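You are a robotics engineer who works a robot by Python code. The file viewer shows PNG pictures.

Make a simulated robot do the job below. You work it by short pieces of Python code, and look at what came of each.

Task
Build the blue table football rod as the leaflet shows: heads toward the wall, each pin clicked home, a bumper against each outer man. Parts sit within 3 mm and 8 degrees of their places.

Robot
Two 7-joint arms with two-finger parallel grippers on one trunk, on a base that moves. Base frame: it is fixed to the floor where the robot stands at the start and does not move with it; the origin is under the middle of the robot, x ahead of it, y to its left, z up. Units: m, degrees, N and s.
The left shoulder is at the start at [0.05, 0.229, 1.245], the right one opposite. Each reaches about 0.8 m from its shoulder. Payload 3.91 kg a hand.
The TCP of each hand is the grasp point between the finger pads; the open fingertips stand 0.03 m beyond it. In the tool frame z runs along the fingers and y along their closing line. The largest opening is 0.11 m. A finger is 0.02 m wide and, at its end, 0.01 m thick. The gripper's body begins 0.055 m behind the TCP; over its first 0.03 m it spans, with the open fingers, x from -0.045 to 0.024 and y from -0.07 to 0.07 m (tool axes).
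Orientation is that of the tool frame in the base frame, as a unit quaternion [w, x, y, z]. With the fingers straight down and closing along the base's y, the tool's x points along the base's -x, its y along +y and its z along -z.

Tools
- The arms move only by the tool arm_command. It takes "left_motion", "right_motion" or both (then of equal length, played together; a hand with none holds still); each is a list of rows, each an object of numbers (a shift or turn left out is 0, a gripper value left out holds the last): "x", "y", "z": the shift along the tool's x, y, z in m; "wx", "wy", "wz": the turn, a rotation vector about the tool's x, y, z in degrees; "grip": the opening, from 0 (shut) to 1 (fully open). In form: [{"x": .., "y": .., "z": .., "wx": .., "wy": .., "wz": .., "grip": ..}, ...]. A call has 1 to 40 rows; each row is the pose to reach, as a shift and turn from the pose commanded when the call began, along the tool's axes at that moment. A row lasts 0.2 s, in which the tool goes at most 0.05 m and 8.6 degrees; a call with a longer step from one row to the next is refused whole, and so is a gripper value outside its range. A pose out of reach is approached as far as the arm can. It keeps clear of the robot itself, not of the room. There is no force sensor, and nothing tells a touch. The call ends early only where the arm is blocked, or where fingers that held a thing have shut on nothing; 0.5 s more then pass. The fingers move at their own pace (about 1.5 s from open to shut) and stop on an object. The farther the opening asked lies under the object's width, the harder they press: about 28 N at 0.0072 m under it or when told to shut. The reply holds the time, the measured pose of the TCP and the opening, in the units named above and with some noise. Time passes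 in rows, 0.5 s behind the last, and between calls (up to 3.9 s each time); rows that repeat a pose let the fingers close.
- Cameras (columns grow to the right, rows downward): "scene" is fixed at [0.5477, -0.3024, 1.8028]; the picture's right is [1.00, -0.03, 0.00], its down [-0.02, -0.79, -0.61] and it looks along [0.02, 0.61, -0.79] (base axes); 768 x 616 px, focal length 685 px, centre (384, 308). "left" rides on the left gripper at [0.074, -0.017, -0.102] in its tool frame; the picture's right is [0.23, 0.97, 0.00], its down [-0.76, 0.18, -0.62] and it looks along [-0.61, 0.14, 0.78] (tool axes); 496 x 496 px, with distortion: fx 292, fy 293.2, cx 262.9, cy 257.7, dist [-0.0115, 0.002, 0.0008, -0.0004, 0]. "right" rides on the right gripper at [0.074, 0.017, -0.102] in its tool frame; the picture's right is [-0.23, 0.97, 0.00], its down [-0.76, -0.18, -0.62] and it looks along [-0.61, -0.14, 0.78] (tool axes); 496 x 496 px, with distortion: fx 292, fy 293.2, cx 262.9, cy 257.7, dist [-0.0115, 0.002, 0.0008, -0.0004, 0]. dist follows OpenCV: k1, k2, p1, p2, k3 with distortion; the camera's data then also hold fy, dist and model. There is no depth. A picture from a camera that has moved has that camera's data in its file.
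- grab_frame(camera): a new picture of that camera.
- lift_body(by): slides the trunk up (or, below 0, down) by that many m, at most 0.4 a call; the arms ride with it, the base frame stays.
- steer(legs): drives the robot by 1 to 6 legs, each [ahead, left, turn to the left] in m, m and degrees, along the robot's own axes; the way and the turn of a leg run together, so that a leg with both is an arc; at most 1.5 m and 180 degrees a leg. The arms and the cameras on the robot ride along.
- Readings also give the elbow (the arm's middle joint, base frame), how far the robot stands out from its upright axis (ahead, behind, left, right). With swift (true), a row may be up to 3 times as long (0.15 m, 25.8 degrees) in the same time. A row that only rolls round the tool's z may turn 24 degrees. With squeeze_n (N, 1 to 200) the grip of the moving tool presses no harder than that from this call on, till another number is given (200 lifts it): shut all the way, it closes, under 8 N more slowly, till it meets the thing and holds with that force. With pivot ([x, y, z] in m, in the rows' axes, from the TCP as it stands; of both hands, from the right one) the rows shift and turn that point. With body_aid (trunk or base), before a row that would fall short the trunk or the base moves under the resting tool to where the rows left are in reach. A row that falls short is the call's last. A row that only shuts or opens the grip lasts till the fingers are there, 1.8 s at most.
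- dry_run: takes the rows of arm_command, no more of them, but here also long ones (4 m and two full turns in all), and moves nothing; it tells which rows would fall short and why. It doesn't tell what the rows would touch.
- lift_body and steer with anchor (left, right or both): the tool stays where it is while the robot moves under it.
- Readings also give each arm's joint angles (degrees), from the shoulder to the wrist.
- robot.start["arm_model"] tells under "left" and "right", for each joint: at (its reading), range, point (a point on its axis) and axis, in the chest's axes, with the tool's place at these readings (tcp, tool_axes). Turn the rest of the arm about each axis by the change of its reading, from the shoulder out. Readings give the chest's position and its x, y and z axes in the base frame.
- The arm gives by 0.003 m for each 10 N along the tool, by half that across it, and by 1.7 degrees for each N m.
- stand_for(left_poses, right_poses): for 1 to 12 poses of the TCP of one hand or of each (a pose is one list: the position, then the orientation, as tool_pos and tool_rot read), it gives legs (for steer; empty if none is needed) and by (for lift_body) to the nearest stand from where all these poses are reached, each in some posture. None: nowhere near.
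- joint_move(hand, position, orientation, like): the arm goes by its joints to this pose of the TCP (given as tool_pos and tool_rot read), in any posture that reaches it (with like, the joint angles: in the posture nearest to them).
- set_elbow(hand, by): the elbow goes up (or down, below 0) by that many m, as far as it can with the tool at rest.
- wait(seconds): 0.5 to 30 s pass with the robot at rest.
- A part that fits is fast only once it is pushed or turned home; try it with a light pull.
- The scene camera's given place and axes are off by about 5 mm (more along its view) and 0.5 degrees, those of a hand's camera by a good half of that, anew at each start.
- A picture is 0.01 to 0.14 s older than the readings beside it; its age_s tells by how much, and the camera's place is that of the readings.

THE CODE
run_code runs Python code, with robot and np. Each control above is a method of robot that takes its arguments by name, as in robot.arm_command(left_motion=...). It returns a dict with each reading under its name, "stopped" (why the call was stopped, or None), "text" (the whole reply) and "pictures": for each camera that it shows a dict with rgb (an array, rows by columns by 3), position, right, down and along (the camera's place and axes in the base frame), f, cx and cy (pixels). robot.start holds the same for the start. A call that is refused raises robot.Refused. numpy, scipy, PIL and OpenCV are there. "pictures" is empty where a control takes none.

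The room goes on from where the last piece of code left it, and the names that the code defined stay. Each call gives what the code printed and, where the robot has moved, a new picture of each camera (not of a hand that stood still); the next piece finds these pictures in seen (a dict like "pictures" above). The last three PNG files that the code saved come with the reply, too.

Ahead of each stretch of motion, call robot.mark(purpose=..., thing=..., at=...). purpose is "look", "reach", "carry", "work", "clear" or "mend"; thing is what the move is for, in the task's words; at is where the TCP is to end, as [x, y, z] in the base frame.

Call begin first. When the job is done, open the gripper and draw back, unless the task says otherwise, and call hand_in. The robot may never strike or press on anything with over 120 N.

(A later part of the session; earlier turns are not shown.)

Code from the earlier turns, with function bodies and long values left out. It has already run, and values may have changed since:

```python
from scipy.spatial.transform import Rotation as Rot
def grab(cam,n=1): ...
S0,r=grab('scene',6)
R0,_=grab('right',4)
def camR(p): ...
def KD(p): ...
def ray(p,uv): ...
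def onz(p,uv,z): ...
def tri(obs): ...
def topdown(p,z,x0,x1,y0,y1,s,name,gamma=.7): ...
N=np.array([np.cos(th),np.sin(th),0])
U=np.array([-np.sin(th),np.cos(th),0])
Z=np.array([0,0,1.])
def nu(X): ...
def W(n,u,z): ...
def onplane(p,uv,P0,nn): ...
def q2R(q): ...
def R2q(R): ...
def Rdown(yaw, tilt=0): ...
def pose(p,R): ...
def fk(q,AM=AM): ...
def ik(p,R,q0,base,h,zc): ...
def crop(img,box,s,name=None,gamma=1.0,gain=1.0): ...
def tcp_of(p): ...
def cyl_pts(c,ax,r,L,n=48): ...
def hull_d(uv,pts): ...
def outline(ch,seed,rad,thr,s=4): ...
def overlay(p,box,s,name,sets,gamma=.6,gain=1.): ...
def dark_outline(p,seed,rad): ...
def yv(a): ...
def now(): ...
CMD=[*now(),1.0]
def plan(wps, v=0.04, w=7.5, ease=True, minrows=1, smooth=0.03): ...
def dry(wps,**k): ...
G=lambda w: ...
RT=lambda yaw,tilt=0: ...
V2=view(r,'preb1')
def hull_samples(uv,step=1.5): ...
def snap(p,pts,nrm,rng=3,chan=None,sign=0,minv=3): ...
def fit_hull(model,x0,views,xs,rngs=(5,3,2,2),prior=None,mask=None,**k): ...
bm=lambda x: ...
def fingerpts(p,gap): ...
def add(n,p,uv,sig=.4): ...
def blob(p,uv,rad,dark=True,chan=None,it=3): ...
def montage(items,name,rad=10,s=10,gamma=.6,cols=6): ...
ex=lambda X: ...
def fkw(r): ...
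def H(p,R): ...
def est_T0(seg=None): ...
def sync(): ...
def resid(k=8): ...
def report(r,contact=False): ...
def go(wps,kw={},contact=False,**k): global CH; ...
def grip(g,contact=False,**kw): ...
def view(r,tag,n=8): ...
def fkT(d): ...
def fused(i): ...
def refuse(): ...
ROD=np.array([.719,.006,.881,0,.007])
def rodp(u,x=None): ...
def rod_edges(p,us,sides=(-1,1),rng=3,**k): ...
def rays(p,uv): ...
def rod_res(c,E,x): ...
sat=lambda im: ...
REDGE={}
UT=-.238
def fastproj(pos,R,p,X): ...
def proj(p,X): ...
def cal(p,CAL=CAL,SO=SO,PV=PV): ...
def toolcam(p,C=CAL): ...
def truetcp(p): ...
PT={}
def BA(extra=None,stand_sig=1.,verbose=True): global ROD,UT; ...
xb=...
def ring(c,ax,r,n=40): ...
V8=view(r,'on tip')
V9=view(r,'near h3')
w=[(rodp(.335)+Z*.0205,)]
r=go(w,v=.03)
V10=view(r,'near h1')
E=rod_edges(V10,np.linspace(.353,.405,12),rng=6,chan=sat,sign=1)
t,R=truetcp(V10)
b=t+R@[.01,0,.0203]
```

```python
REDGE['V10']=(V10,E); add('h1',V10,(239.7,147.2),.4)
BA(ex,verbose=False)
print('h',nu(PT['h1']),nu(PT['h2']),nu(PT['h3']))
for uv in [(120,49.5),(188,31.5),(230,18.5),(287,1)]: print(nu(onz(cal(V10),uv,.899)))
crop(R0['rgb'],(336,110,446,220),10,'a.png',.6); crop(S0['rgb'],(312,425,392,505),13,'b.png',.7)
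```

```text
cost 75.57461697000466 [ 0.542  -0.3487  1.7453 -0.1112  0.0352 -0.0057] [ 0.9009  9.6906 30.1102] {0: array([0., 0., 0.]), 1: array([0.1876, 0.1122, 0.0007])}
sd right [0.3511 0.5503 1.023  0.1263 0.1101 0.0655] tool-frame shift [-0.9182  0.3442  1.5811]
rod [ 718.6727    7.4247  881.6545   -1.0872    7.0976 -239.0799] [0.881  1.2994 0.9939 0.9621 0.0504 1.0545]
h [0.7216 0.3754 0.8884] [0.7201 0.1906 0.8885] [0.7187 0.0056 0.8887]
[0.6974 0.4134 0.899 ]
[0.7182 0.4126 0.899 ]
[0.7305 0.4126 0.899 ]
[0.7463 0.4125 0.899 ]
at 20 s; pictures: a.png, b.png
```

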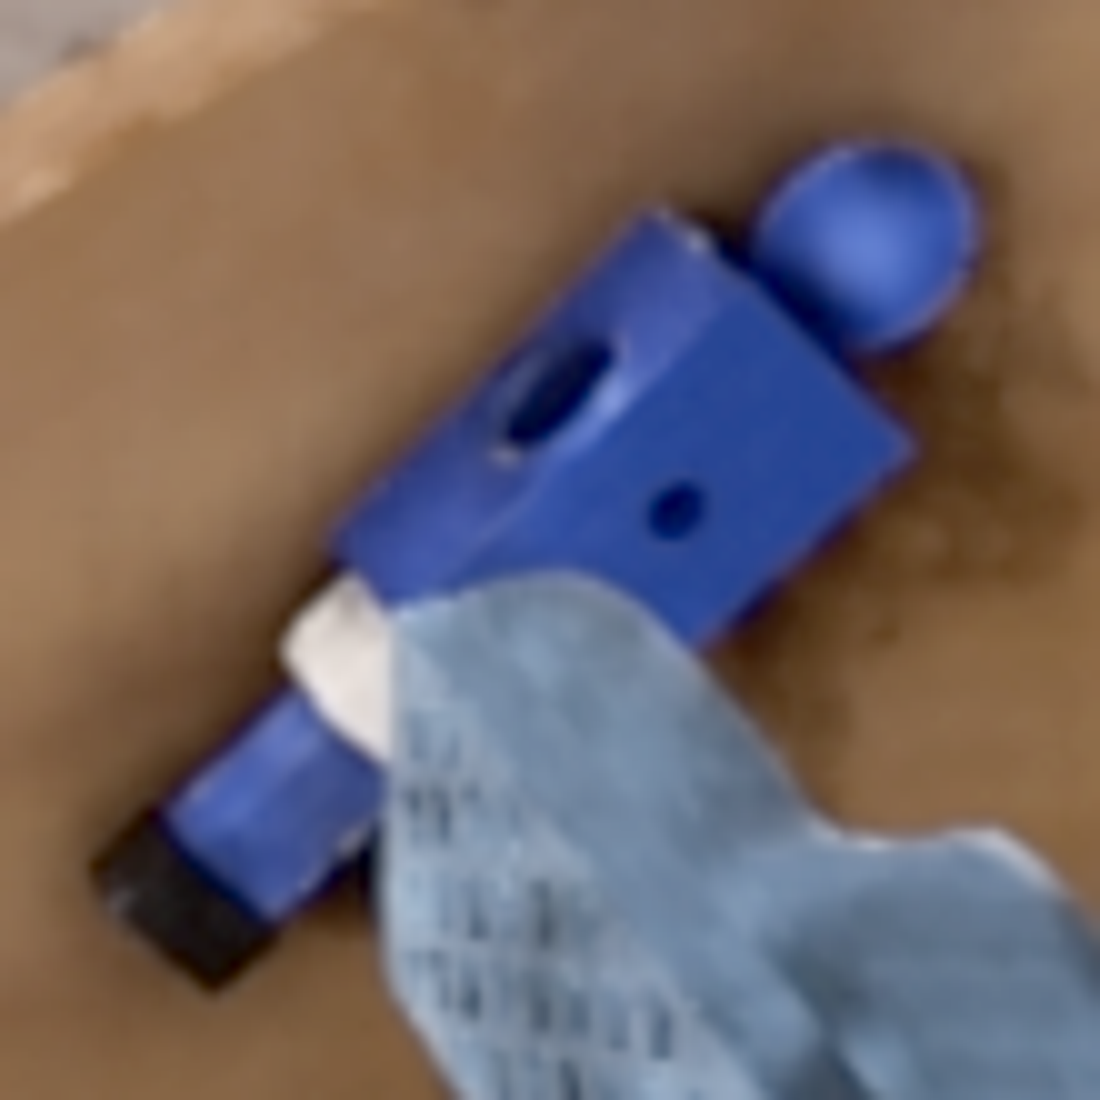

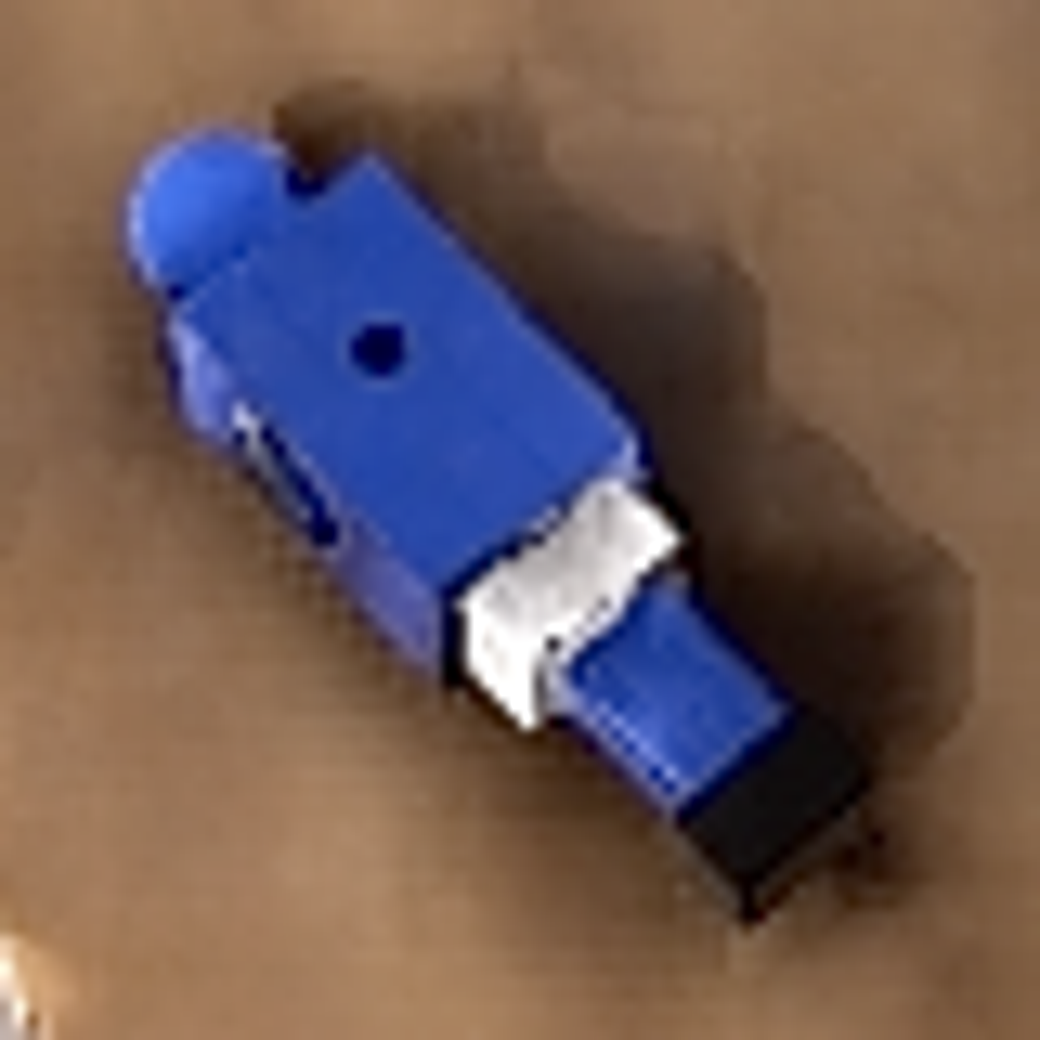

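```python
cS=lambda x,y:(x/13+311.5,y/13+424.5); cR=lambda x,y:(x/10+335.5,y/10+109.5)
hz=PT['m1h'][2]
A=onz(cal(S0),cS(372,152),hz);B=onz(cal(S0),cS(642,445),hz);Cc=onz(cal(S0),cS(435,600),hz);D=onz(cal(S0),cS(172,312),hz)
hd=(A-B)+(D-Cc);hd/=np.linalg.norm(hd); ym=np.degrees(np.arctan2(hd[1],hd[0])); print('yaw',ym,PT['m1h'],PT['b1'])
Rm=Rot.from_euler('z',ym,degrees=True).as_matrix(); loc=lambda X:np.round(Rm.T@(X-PT['m1h'])*1000,1)
for X_ in (A,B,Cc,D): print(loc(X_))
print('R top',loc(onz(cal(R0),cR(920,450),hz)),loc(onz(cal(R0),cR(752,282),hz)))
for nm,s_,r_ in [('sh bottom',(190,425),(658,205)),('waist bottom',(440,685),(328,545)),('shorts bottom',(530,730),(278,655)),('foot top far',(880,775),(213,995)),('leg top',(787,712),(273,922)),('head',(210,213),(866,245)),('bore',(285,478),(558,397))]:
    X_,e=tri([(cal(S0),cS(*s_)),(cal(R0),cR(*r_))]); print(nm,loc(X_),e)
```

```text
yaw 129.37609244100912 [0.4941 0.1606 0.8745] [0.4334 0.4108 0.8609]
[ 20.2 -15.    0. ]
[-29.  -14.8   0. ]
[-28.1  14.9   0. ]
[19.5 15.1  0. ]
R top [ 20.6 -15.6   0. ] [20.  14.4  0. ]
sh bottom [ 19.9  14.5 -28.8] [array([ 0.1, -0.5]), array([-0.7, -0.1])]
waist bottom [-28.   15.6 -22.4] [array([-0.1,  0.2]), array([0.3, 0.1])]
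shorts bottom [-40.5  12.2 -18.2] [array([-0.,  0.]), array([0.1, 0. ])]
foot top far [-74.3 -11.2  -8.4] [array([-0. ,  0.2]), array([0.2, 0. ])]
leg top [-62.4  -7.7  -6.2] [array([-0. ,  0.1]), array([0.1, 0. ])]
head [ 30.9   1.5 -10.5] [array([-0. ,  0.3]), array([0.4, 0. ])]
bore [ -0.5  15.2 -11. ] [array([ 0.1, -0.3]), array([-0.4, -0.1])]
at 20 s; pictures: none, as the robot has not moved
```

```python
sync()
r=go([(rodp(.39)+Z*.0205,),(rodp(.4008)+Z*.0205,None,None,.006)],v=.02)
V11=view(r,'b1 placed'); refuse(); print(nu(truetcp(V11)[0]))
robot.mark(purpose='clear',thing='bumper',at=list(rodp(.39)+Z*.075))
r=grip(G(.045)); V11b=view(r,'b1 released')
crop(V11b['rgb'],(120,100,400,330),4,'a.png',.5)
```

```text
t 21.7 stopped None gap 0.0244 q [71.9, 7.0, -85.2, 47.0, 75.1, -79.7, 151.8] elbow [0.5632 0.1496 1.1487] chest [0.0586, 0.297, 1.2445] [-0.465, 0.038]
[0.7217 0.4006 0.9016] cam [-0.2 -1.5 -0.4] tool [-0.1 -1.1 -0.9] fk [ 0.3 -2.5 -0.4] rot [ 0.01  0.19 -0.19] [ 0.08  0.02 -0.16]
[0.7219 0.3993 0.9011]
t 23.0 stopped None gap 0.0445 q [71.9, 7.0, -85.1, 47.1, 75.1, -79.8, 151.8] elbow [0.5648 0.1503 1.1479] chest [0.0585, 0.297, 1.2445] [-0.465, 0.038]
[0.7218 0.4005 0.9017] cam [ 0.2 -1.4  0.2] tool [ 0.6 -0.8  0.4] fk [-0.3 -2.   0. ] rot [ 0.03  0.05 -0.08] [ 0.08  0.02 -0.15]
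at 23 s; pictures: scene, right, a.png
```

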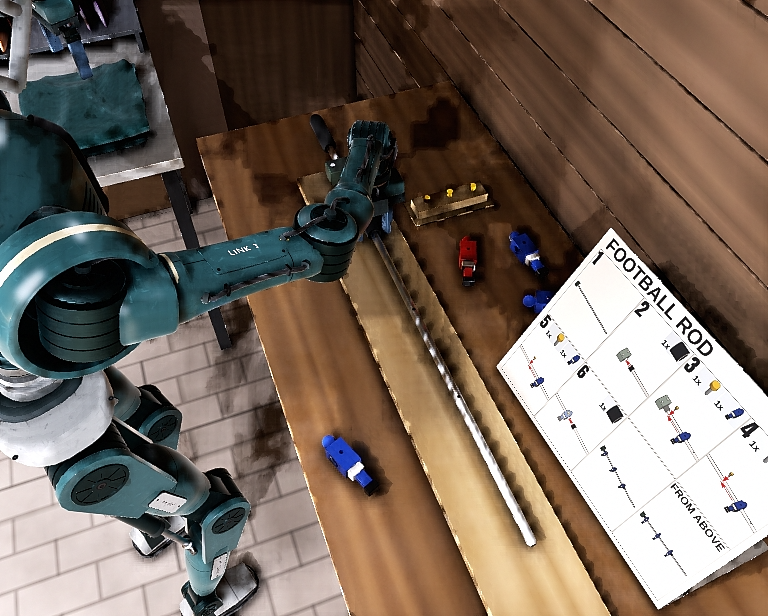

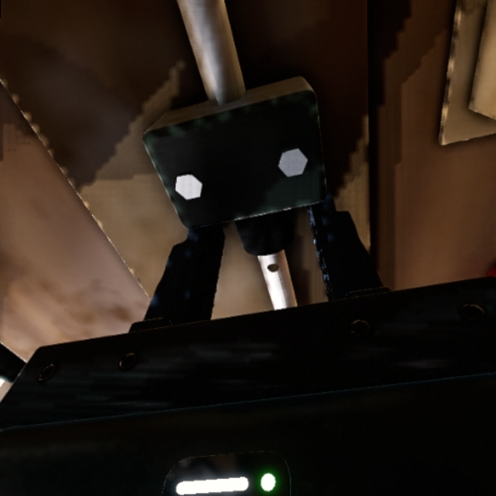

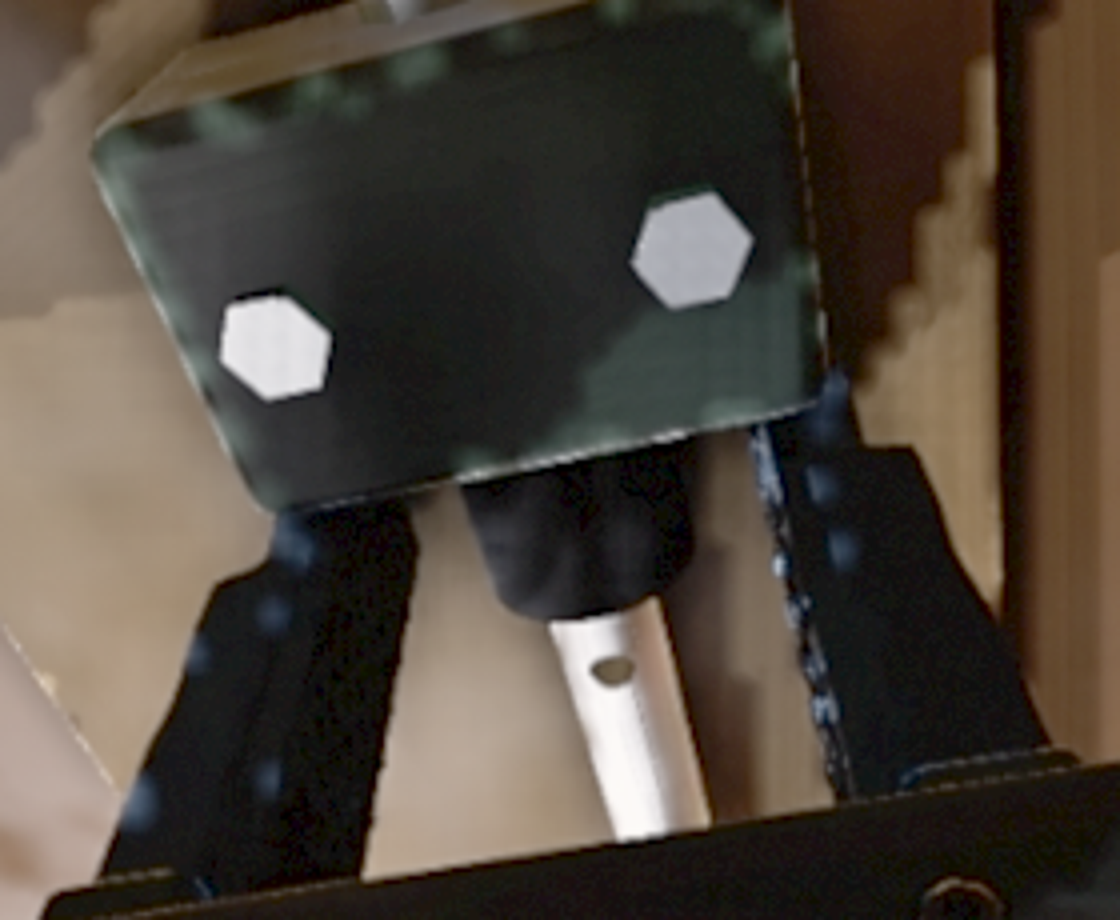

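```python
add('sA',V11b,(188.3,186.4),.4);add('sB',V11b,(292.6,162.2),.4);add('h1',V11b,(272.8,267.4),.5); refuse(); BA(ex,verbose=False)
print('h',nu(PT['h1']),nu(PT['h2']),nu(PT['h3']),nu(PT['m1h']),nu(PT['b1']))
tc=toolcam(V2)
for uv in [(336,180),(347,207.5),(360.3,207.8),(400,283),(408,286),(175.5,242),(162,246.5),(128.5,322),(118,325)]:
    print(np.round(onplane(tc,uv,np.array([.0097,0,0]),np.array([1.,0,0]))*1000,1))
_plan=plan
def plan(wps,**k):
    rows,end=_plan(wps,**k); prev=np.zeros(3)
    for a in rows:
        rv=np.array([a['wx'],a['wy'],a['wz']]); n=np.linalg.norm(rv)
        if n>1e-6:
            alt=rv*(n-360)/n
            if np.linalg.norm(alt-prev)<np.linalg.norm(rv-prev): rv=alt
        a['wx'],a['wy'],a['wz']=map(float,rv); prev=rv
    return rows,end
sync()
g1=PT['m1h']-yv(ym)*.025
w=[(CMD[0]+W(0,-.006,.04),None,None,.03),(W(.63,.19,.96),RT(10),G(.055)),(np.r_[g1[:2],.935],Rdown(ym))]
dry(w,w=8.3,v=.045)
```

```text
cost 77.90332643841926 [ 0.523  -0.4121  1.4543 -0.15    0.0333  0.0193] [ 0.981   9.713  30.1121] {0: array([0., 0., 0.]), 1: array([0.2629, 0.2198, 0.0018])}
sd right [0.3456 0.5445 0.9994 0.1237 0.1072 0.0638] tool-frame shift [-0.6889  0.378   1.3932]
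rod [ 718.8544    7.8164  881.5528   -1.1702    7.1132 -238.9701] [0.8807 1.2621 0.9712 0.9743 0.0487 1.046 ]
h [0.7219 0.3758 0.8882] [0.7204 0.1906 0.8883] [0.7189 0.0058 0.8887] [ 0.5195 -0.0108  0.8745] [0.5445 0.2455 0.8611]
[ 9.7 38.  28.8]
[ 9.7 37.3  2.9]
[ 9.7 42.   0.8]
[  9.7  42.  -41.6]
[  9.7  43.5 -43.2]
[  9.7 -36.3   2.8]
[  9.7 -42.3   1.3]
[  9.7 -42.2 -39.7]
[  9.7 -45.7 -40.2]
27 every row is in reach
at 23 s; pictures: scene
```

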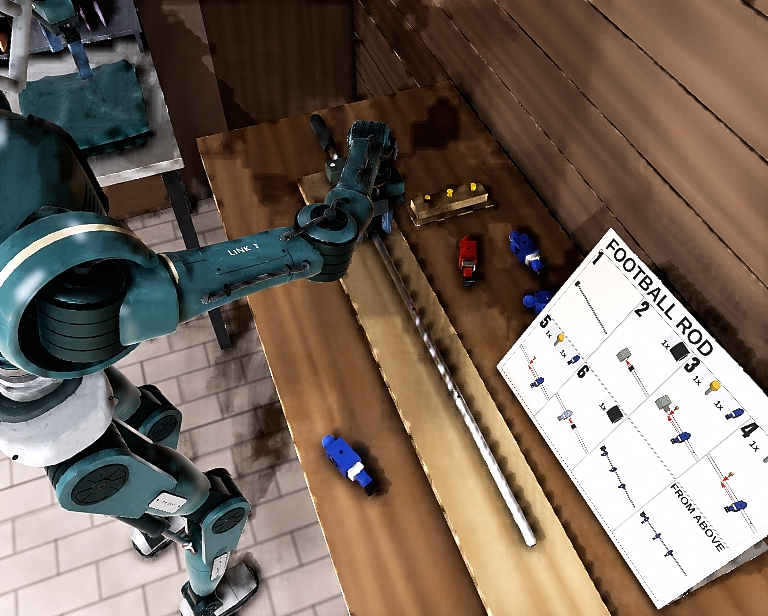

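```python
robot.mark(purpose='reach',thing='blue man',at=[float(g1[0]),float(g1[1]),0.884])
r=go(w,w=8.3,v=.045); V12=view(r,'over m1'); refuse()
def manpts(h,yaw):
    R=Rot.from_euler('z',yaw,degrees=True).as_matrix() if np.isscalar(yaw) else yaw
    t=np.linspace(0,1,14)[:,None]; c=np.array([[.02,-.015,0],[.02,.015,0],[-.0285,.015,0],[-.0285,-.015,0]])
    P_=np.concatenate([c[i]*(1-t)+c[(i+1)%4]*t for i in range(4)]+[ring([0,0,0],Z,.003,20)])
    return h+P_@R.T
overlay(V12,(160,60,380,320),4.5,'a.png',[(proj(cal(V12),manpts(PT['m1h'],ym)),'red')],gamma=.6)
S1,_=grab('scene',3); crop(S1['rgb'],(330,180,420,270),10,'b.png',.6)
```

```text
t 28.9 stopped None gap 0.0534 q [67.2, 101.6, -97.4, 130.5, 73.1, -64.6, -57.3] elbow [ 0.3504 -0.2345  1.2583] chest [0.0585, 0.297, 1.2438] [-0.465, 0.038]
[ 0.5281 -0.0343  0.935 ] cam [-0.9 -0.2  0.5] tool [-0.4  0.8 -0.4] fk [ 0.  -1.7  0.9] rot [ 0.22 -0.1   0.04] [0.15 0.01 0.2 ]
at 29 s; pictures: scene, right, a.png, b.png
```

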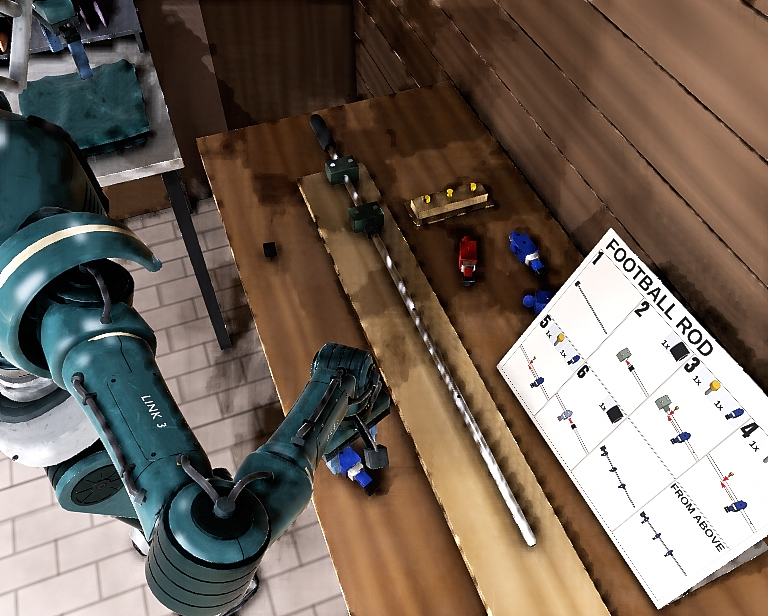

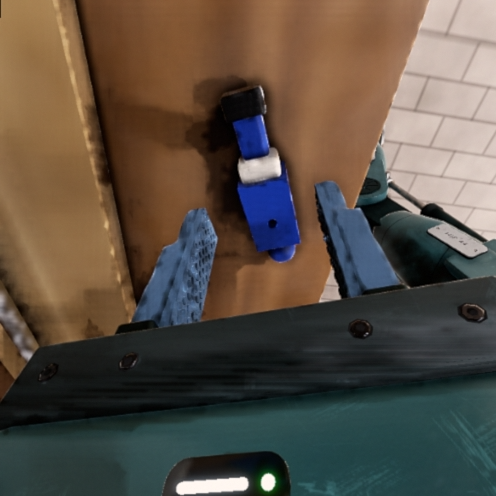

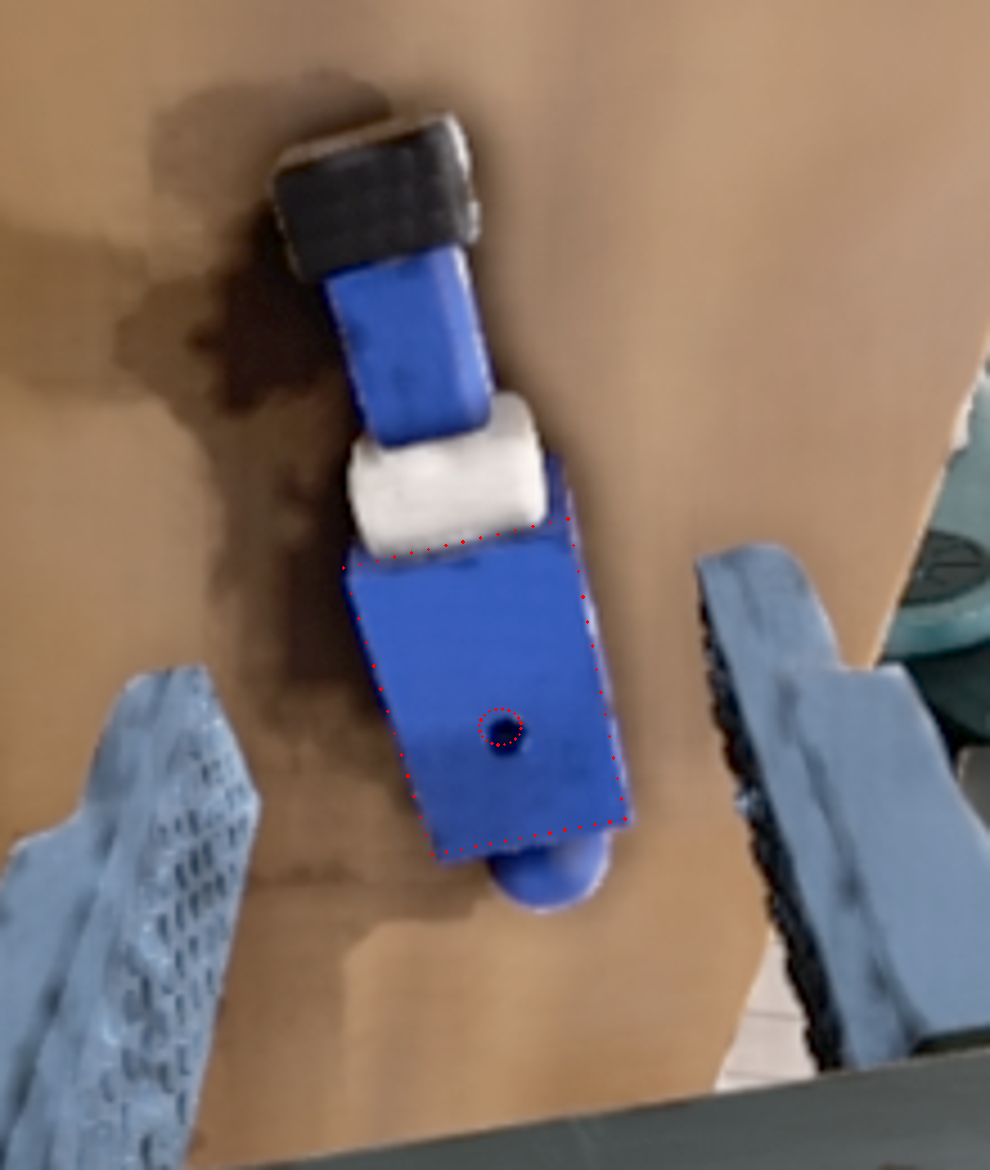

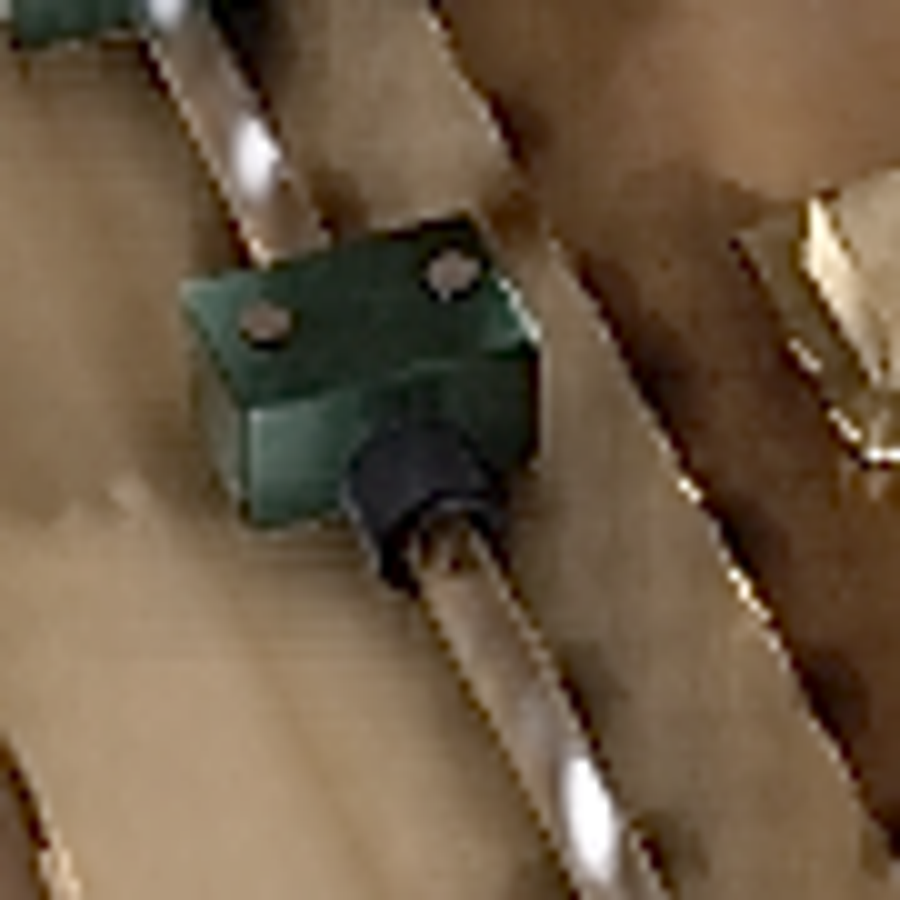

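```python
uv=blob(V12,(271.7,223),7); add('m1h',V12,uv,.3); BA(ex,verbose=False); print(uv,nu(PT['m1h']),nu(PT['b1']))
sync()
g1=PT['m1h']-yv(ym)*.0252; g1[2]=PT['m1h'][2]+.008
r=go([(g1+Z*.025,Rdown(ym),G(.048)),(g1,None,G(.045))],v=.02)
V13=view(r,'at m1'); refuse()
uv=blob(V13,proj(cal(V13),PT['m1h']),7); print(uv,proj(cal(V13),PT['m1h'])); t,R=truetcp(V13); print(R.T@(onz(cal(V13),uv,PT['m1h'][2])-t))
overlay(V13,(160,80,380,340),4.5,'a.png',[(proj(cal(V13),manpts(PT['m1h'],ym)),'red')],gamma=.6)
```

```text
cost 79.14392916877095 [ 0.3876 -0.3768  1.05   -0.1442  0.0693  0.0228] [ 1.1127  9.7472 30.1812] {0: array([0., 0., 0.]), 1: array([ 0.2945, -0.0643,  0.0067])}
sd right [0.3396 0.5495 0.9686 0.1227 0.1036 0.0638] tool-frame shift [-0.4393  0.2968  1.0554]
rod [ 718.7191    7.6736  881.714    -1.101     7.123  -239.029 ] [0.8751 1.2618 0.9591 0.9573 0.0485 1.0493]
[271.9319 223.4979] [ 0.5188 -0.0106  0.8759] [0.5441 0.2454 0.8616]
t 30.1 stopped None gap 0.0458 q [62.0, 95.7, -102.3, 125.3, 66.3, -56.4, -53.2] elbow [ 0.3789 -0.2307  1.2473] chest [0.0585, 0.297, 1.2438] [-0.465, 0.038]
[ 0.5274 -0.0344  0.8839] cam [-0.6 -0.1  0.8] tool [-0.2 -1.7 -0.7] fk [-0.1 -1.3  0. ] rot [ 0.06 -0.05  0.03] [-0.    0.    0.05]
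[273.7277 279.0636] [272.8436 278.8319]
[-0.0263 -0.      0.0079]
at 30 s; pictures: scene, right, a.png
```

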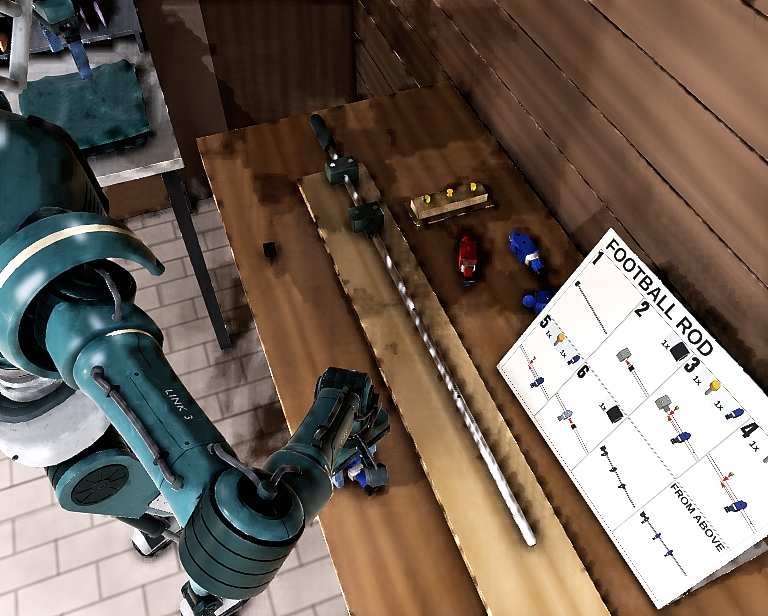

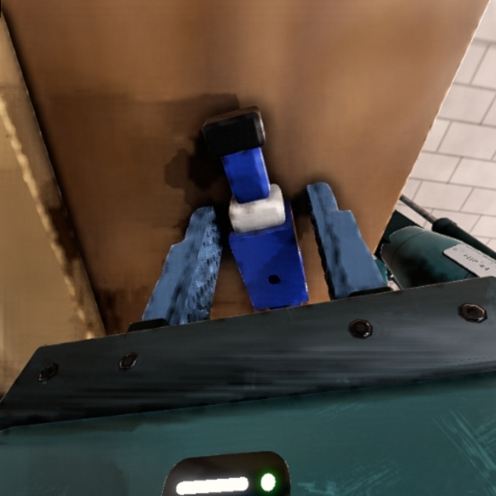

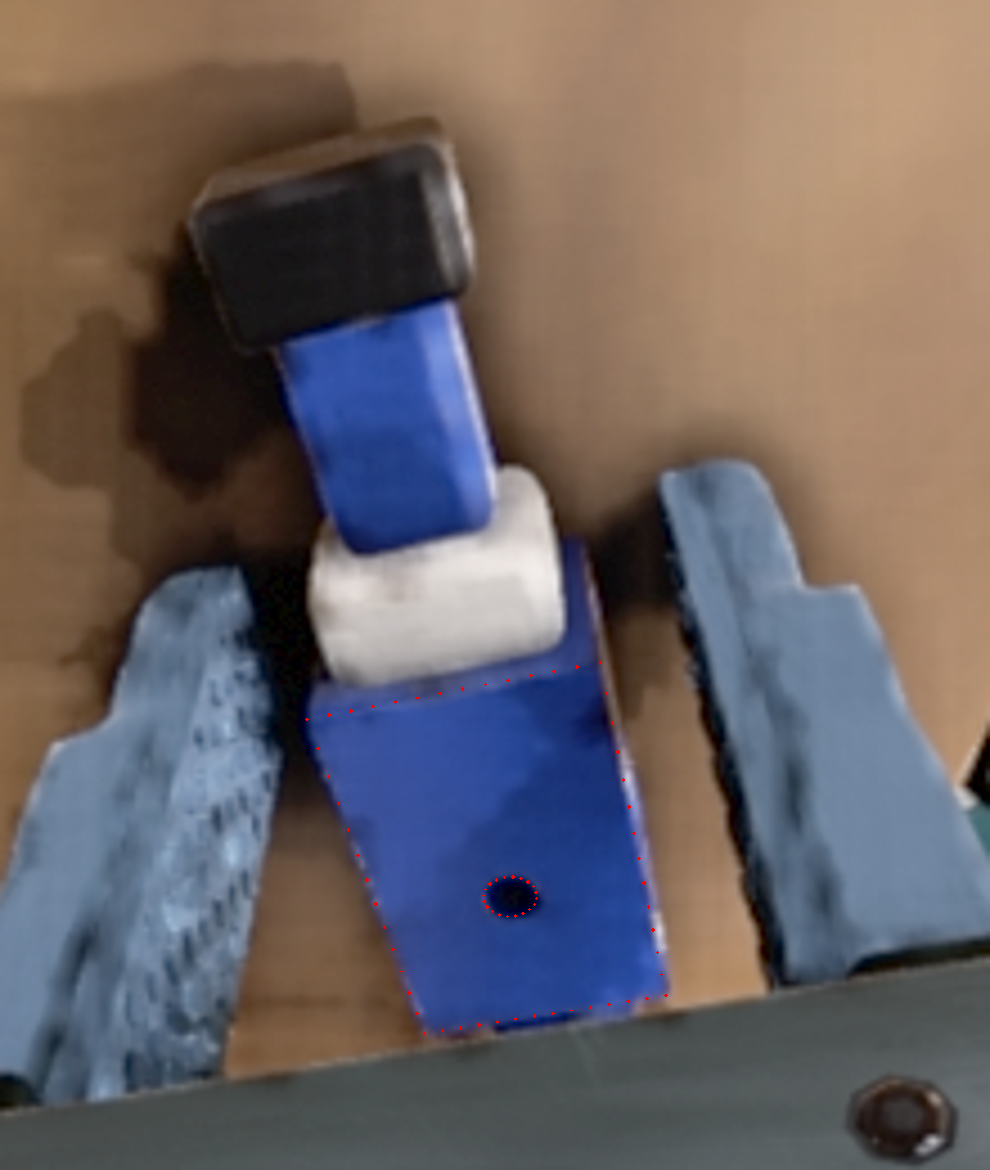

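```python
add('m1h',V13,uv,.3)
r=grip(G(.02)); V14=view(r,'m1 held')
sync(); YR=-np.degrees(ROD[1]); RM=RT(YR)
BORE=np.array([-.0263,0,.0219])
at=lambda u,dz=0,dn=0:rodp(u)-RM@BORE+Z*dz+N*dn
robot.mark(purpose='carry',thing='blue man',at=list(at(-.26)))
w=[(CMD[0]+W(.003,-.004,.05),None,None,.03),(at(-.278,.036),RM),(at(-.272,.006),None,None,.02)]
r=go(w,v=.045,w=8.3); V15=view(r,'m1 behind tip'); refuse()
def hole_in_hand(p,z=.0079,uv0=(273.7,279)):
    uv=blob(p,uv0,7); return uv,onplane(toolcam(p),uv,np.array([0,0,z]),Z)
print(hole_in_hand(V14),hole_in_hand(V15))
rodline=lambda us:np.array([rodp(u)+d for u in us for d in (W(.005,0,.005),W(-.005,0,-.005))])
overlay(V15,(160,80,496,340),4,'a.png',[(proj(cal(V15),rodline(np.linspace(UT,-.1,30))),'red')],gamma=.6)
```

```text
t 30.9 stopped None gap 0.0296 q [62.0, 95.7, -102.3, 125.3, 66.3, -56.4, -53.1] elbow [ 0.3789 -0.2307  1.2473] chest [0.0585, 0.297, 1.2438] [-0.465, 0.038]
[ 0.5274 -0.0344  0.8839] cam [-0.7 -0.2  0.9] tool [-0.2 -1.8 -0.6] fk [-0.1 -1.2  0. ] rot [ 0.04 -0.07  0.  ] [-0.    0.    0.05]
t 35.1 stopped None gap 0.0294 q [66.4, 86.0, -95.7, 59.7, 104.5, -64.1, -8.5] elbow [ 0.4236 -0.2113  1.227 ] chest [0.0585, 0.297, 1.2443] [-0.465, 0.038]
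[ 0.6903 -0.2718  0.9099] cam [-0.2 -0.9  0.4] tool [-0.5 -0.2  0. ] fk [-0.8 -1.3  0.4] rot [ 0.03 -0.02 -0.01] [ 0.22 -0.04 -0.  ]
(array([273.8968, 279.2277]), array([-0.0264,  0.    ,  0.0079])) (array([274.2089, 279.0902]), array([-0.0263,  0.0002,  0.0079]))
at 35 s; pictures: scene, right, a.png
```

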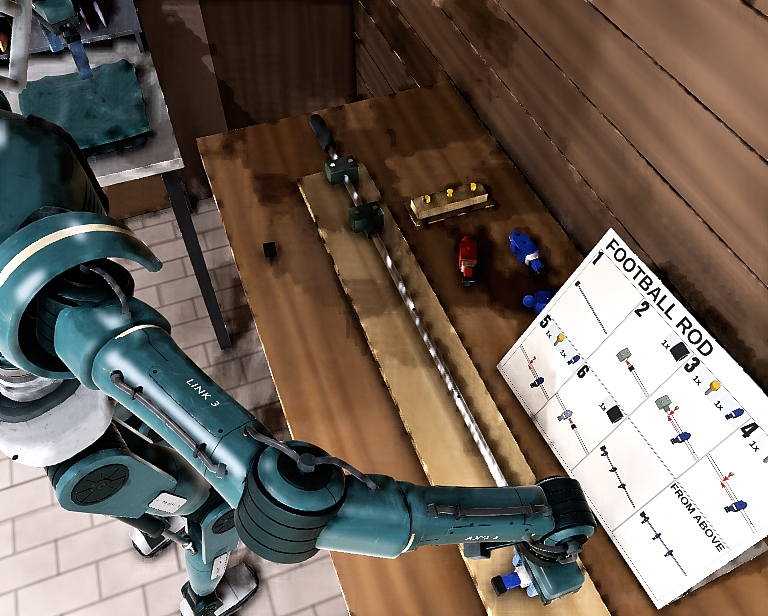

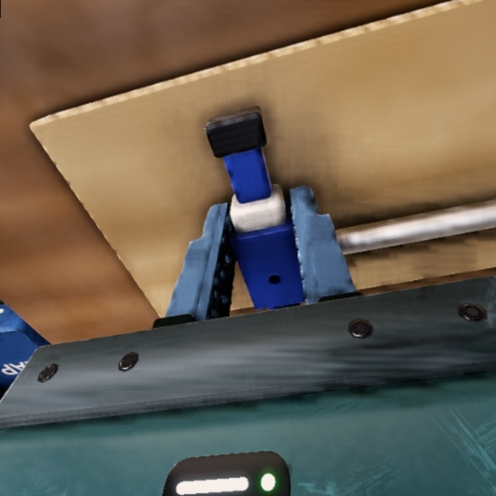

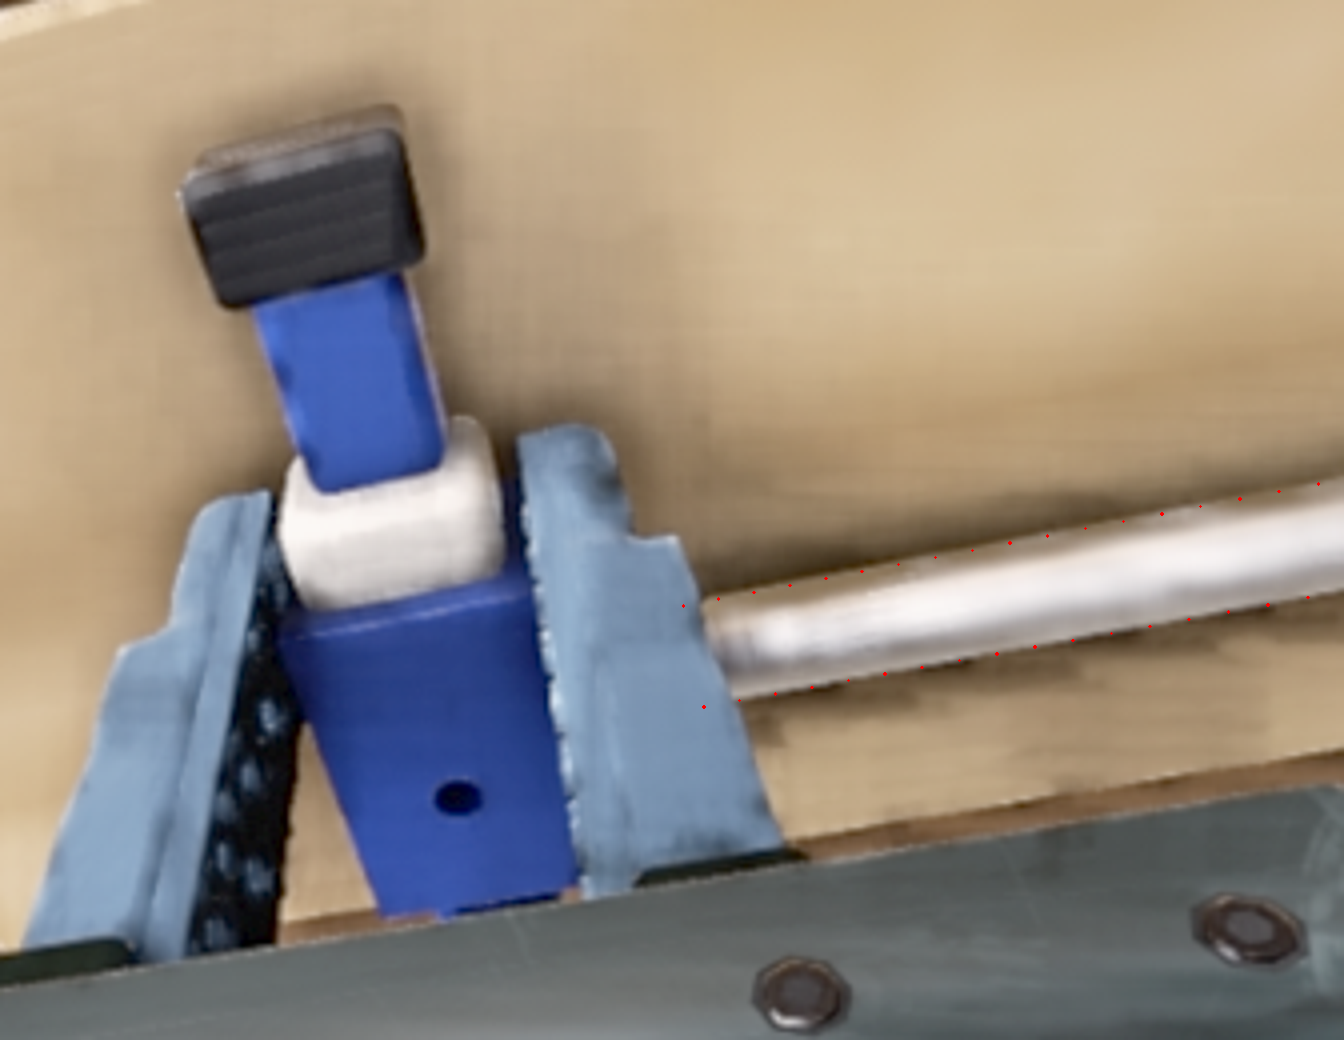

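```python
E=rod_edges(V15,np.linspace(-.228,-.17,12),rng=5,chan=sat,sign=1); print(np.round(rod_res(cal(V15),E,ROD),1)); REDGE['V15']=(V15,E)
BA(ex,verbose=False)
t,R=truetcp(V13); hh=R.T@(PT['m1h']-t); print(hh,nu(PT['m1h']),nu(PT['b1']))
hh=hole_in_hand(V15,hh[2])[1]; BORE=np.array([hh[0],0,hh[2]+.014]); print(BORE)
sync()
robot.mark(purpose='work',thing='blue man',at=list(at(.3758)))
r=go([(at(-.262,.0003),),(at(-.238,.0002),)],v=.006)
V16=view(r,'m1 on tip'); refuse()
def bore_chk(p):
    t,R=truetcp(p); b=t+R@BORE; u=b@U; E=rod_edges(p,np.linspace(u+.045,u+.1,10),rng=5,chan=sat,sign=1)
    print('bore - rod',nu(b-rodp(u))*1000,'u',u,'rod px',np.median(rod_res(cal(p),E,ROD)),'hole',hole_in_hand(p,BORE[2]-.014,proj(toolcam(p),BORE-Z*.014))); return E
E=bore_chk(V16)
crop(V16['rgb'],(160,80,496,340),4,'a.png',.6)
```

```text
[-0.1 -0.4 -0.1 -0.1 -0.1  0.2  0.1 -0.1 -0.2  0.   0.  -0.2  0.7  0.8  0.7  0.5  0.6  0.3  0.4  0.6  0.3  0.3  0.4  0.2]

cost 81.54642551573917 [ 0.4075 -0.3327  1.1873 -0.1199  0.0573  0.0216] [ 1.0761  9.7377 30.1834] {0: array([0., 0., 0.]), 1: array([ 0.2865, -0.0496,  0.0081])}
sd right [0.333  0.5423 0.9595 0.1175 0.1024 0.0604] tool-frame shift [-0.5608  0.289   1.1351]
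rod [ 718.6726    7.7213  881.5184   -1.1013    7.1459 -239.1361] [0.8669 1.2512 0.8727 0.8786 0.0433 1.0358]
[-0.0261 -0.0001  0.0078] [ 0.5186 -0.0108  0.876 ] [0.5441 0.2454 0.8616]
[-0.0262  0.      0.0218]
t 36.7 stopped None gap 0.0294 q [66.1, 86.1, -95.3, 66.5, 101.0, -62.8, -1.1] elbow [ 0.4228 -0.2128  1.2269] chest [0.0599, 0.2974, 1.2449] [-0.465, 0.038]
[ 0.6906 -0.2379  0.9036] cam [ 0.5 -1.  -2.6] tool [-0.5 -1.5 -2.2] fk [ 0.1 -1.6 -0.7] rot [-0.01  0.08 -0.03] [ 0.01  0.11 -0.22]
bore - rod [ 0.3267 -0.     -1.8865] u -0.23935820267166935 rod px 0.9146601507882697 hole (array([274.3324, 279.1206]), array([-0.0262,  0.0003,  0.0078]))
at 37 s; pictures: scene, right, a.png
```

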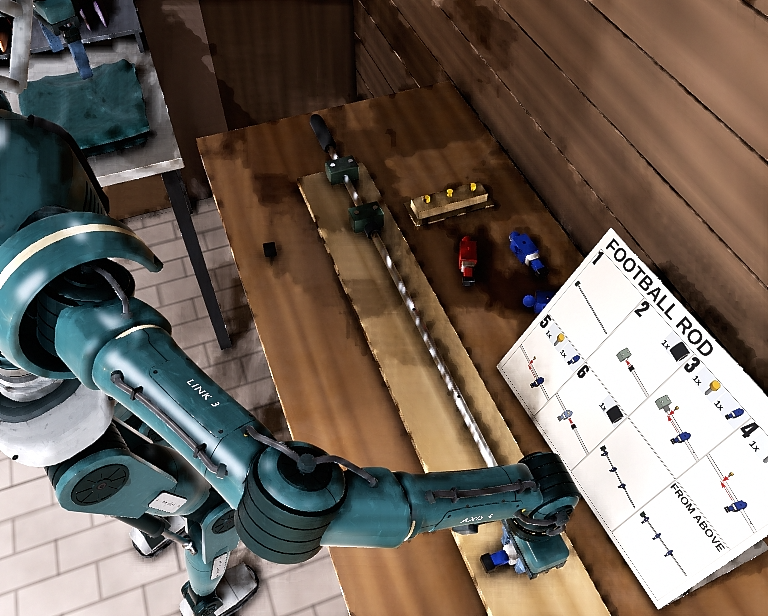

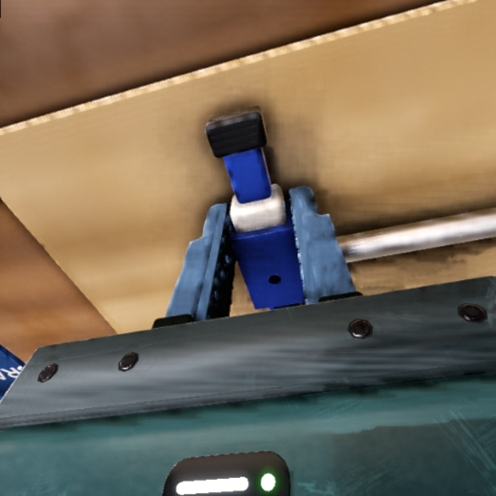

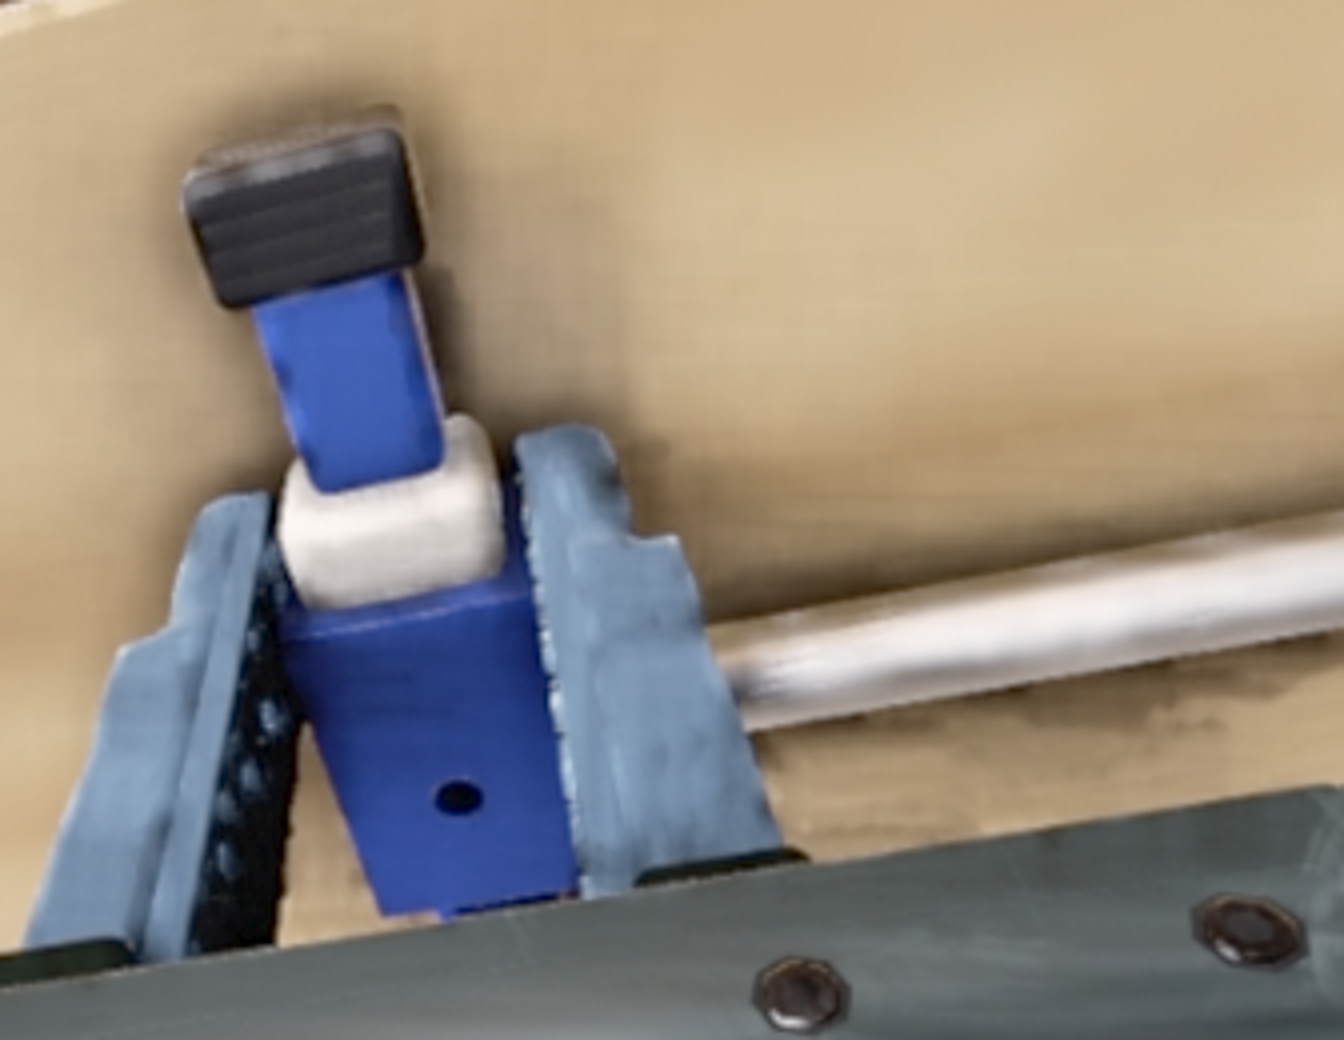

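```python
sync()
r=go([(at(-.21,.0005),None,None,.012),(at(.315,.0003),)],v=.03)
V17=view(r,'m1 near h1'); refuse(); E=bore_chk(V17)
overlay(V17,(296,160,496,310),6,'a.png',[(proj(cal(V17),ring(PT['h1'],Z,.003,16)),'red')],gamma=.6)
```

```text
t 41.4 stopped None gap 0.0294 q [77.5, 26.6, -98.2, 75.2, 82.7, -74.0, 71.6] elbow [0.5835 0.0493 1.1801] chest [0.0584, 0.2965, 1.2431] [-0.465, 0.038]
[0.695  0.3151 0.9032] cam [-0.1 -1.2  0.5] tool [ 0.7 -1.4 -0.2] fk [ 0.3 -2.   1.5] rot [-0.11  0.34 -0.14] [-0.08  0.22 -0.1 ]
bore - rod [ 0.5166 -0.      0.7616] u 0.31343130803788327 rod px 0.9037586149056557 hole (array([276.4668, 281.4868]), array([-0.0281,  0.001 ,  0.0078]))
at 41 s; pictures: scene, right, a.png
```

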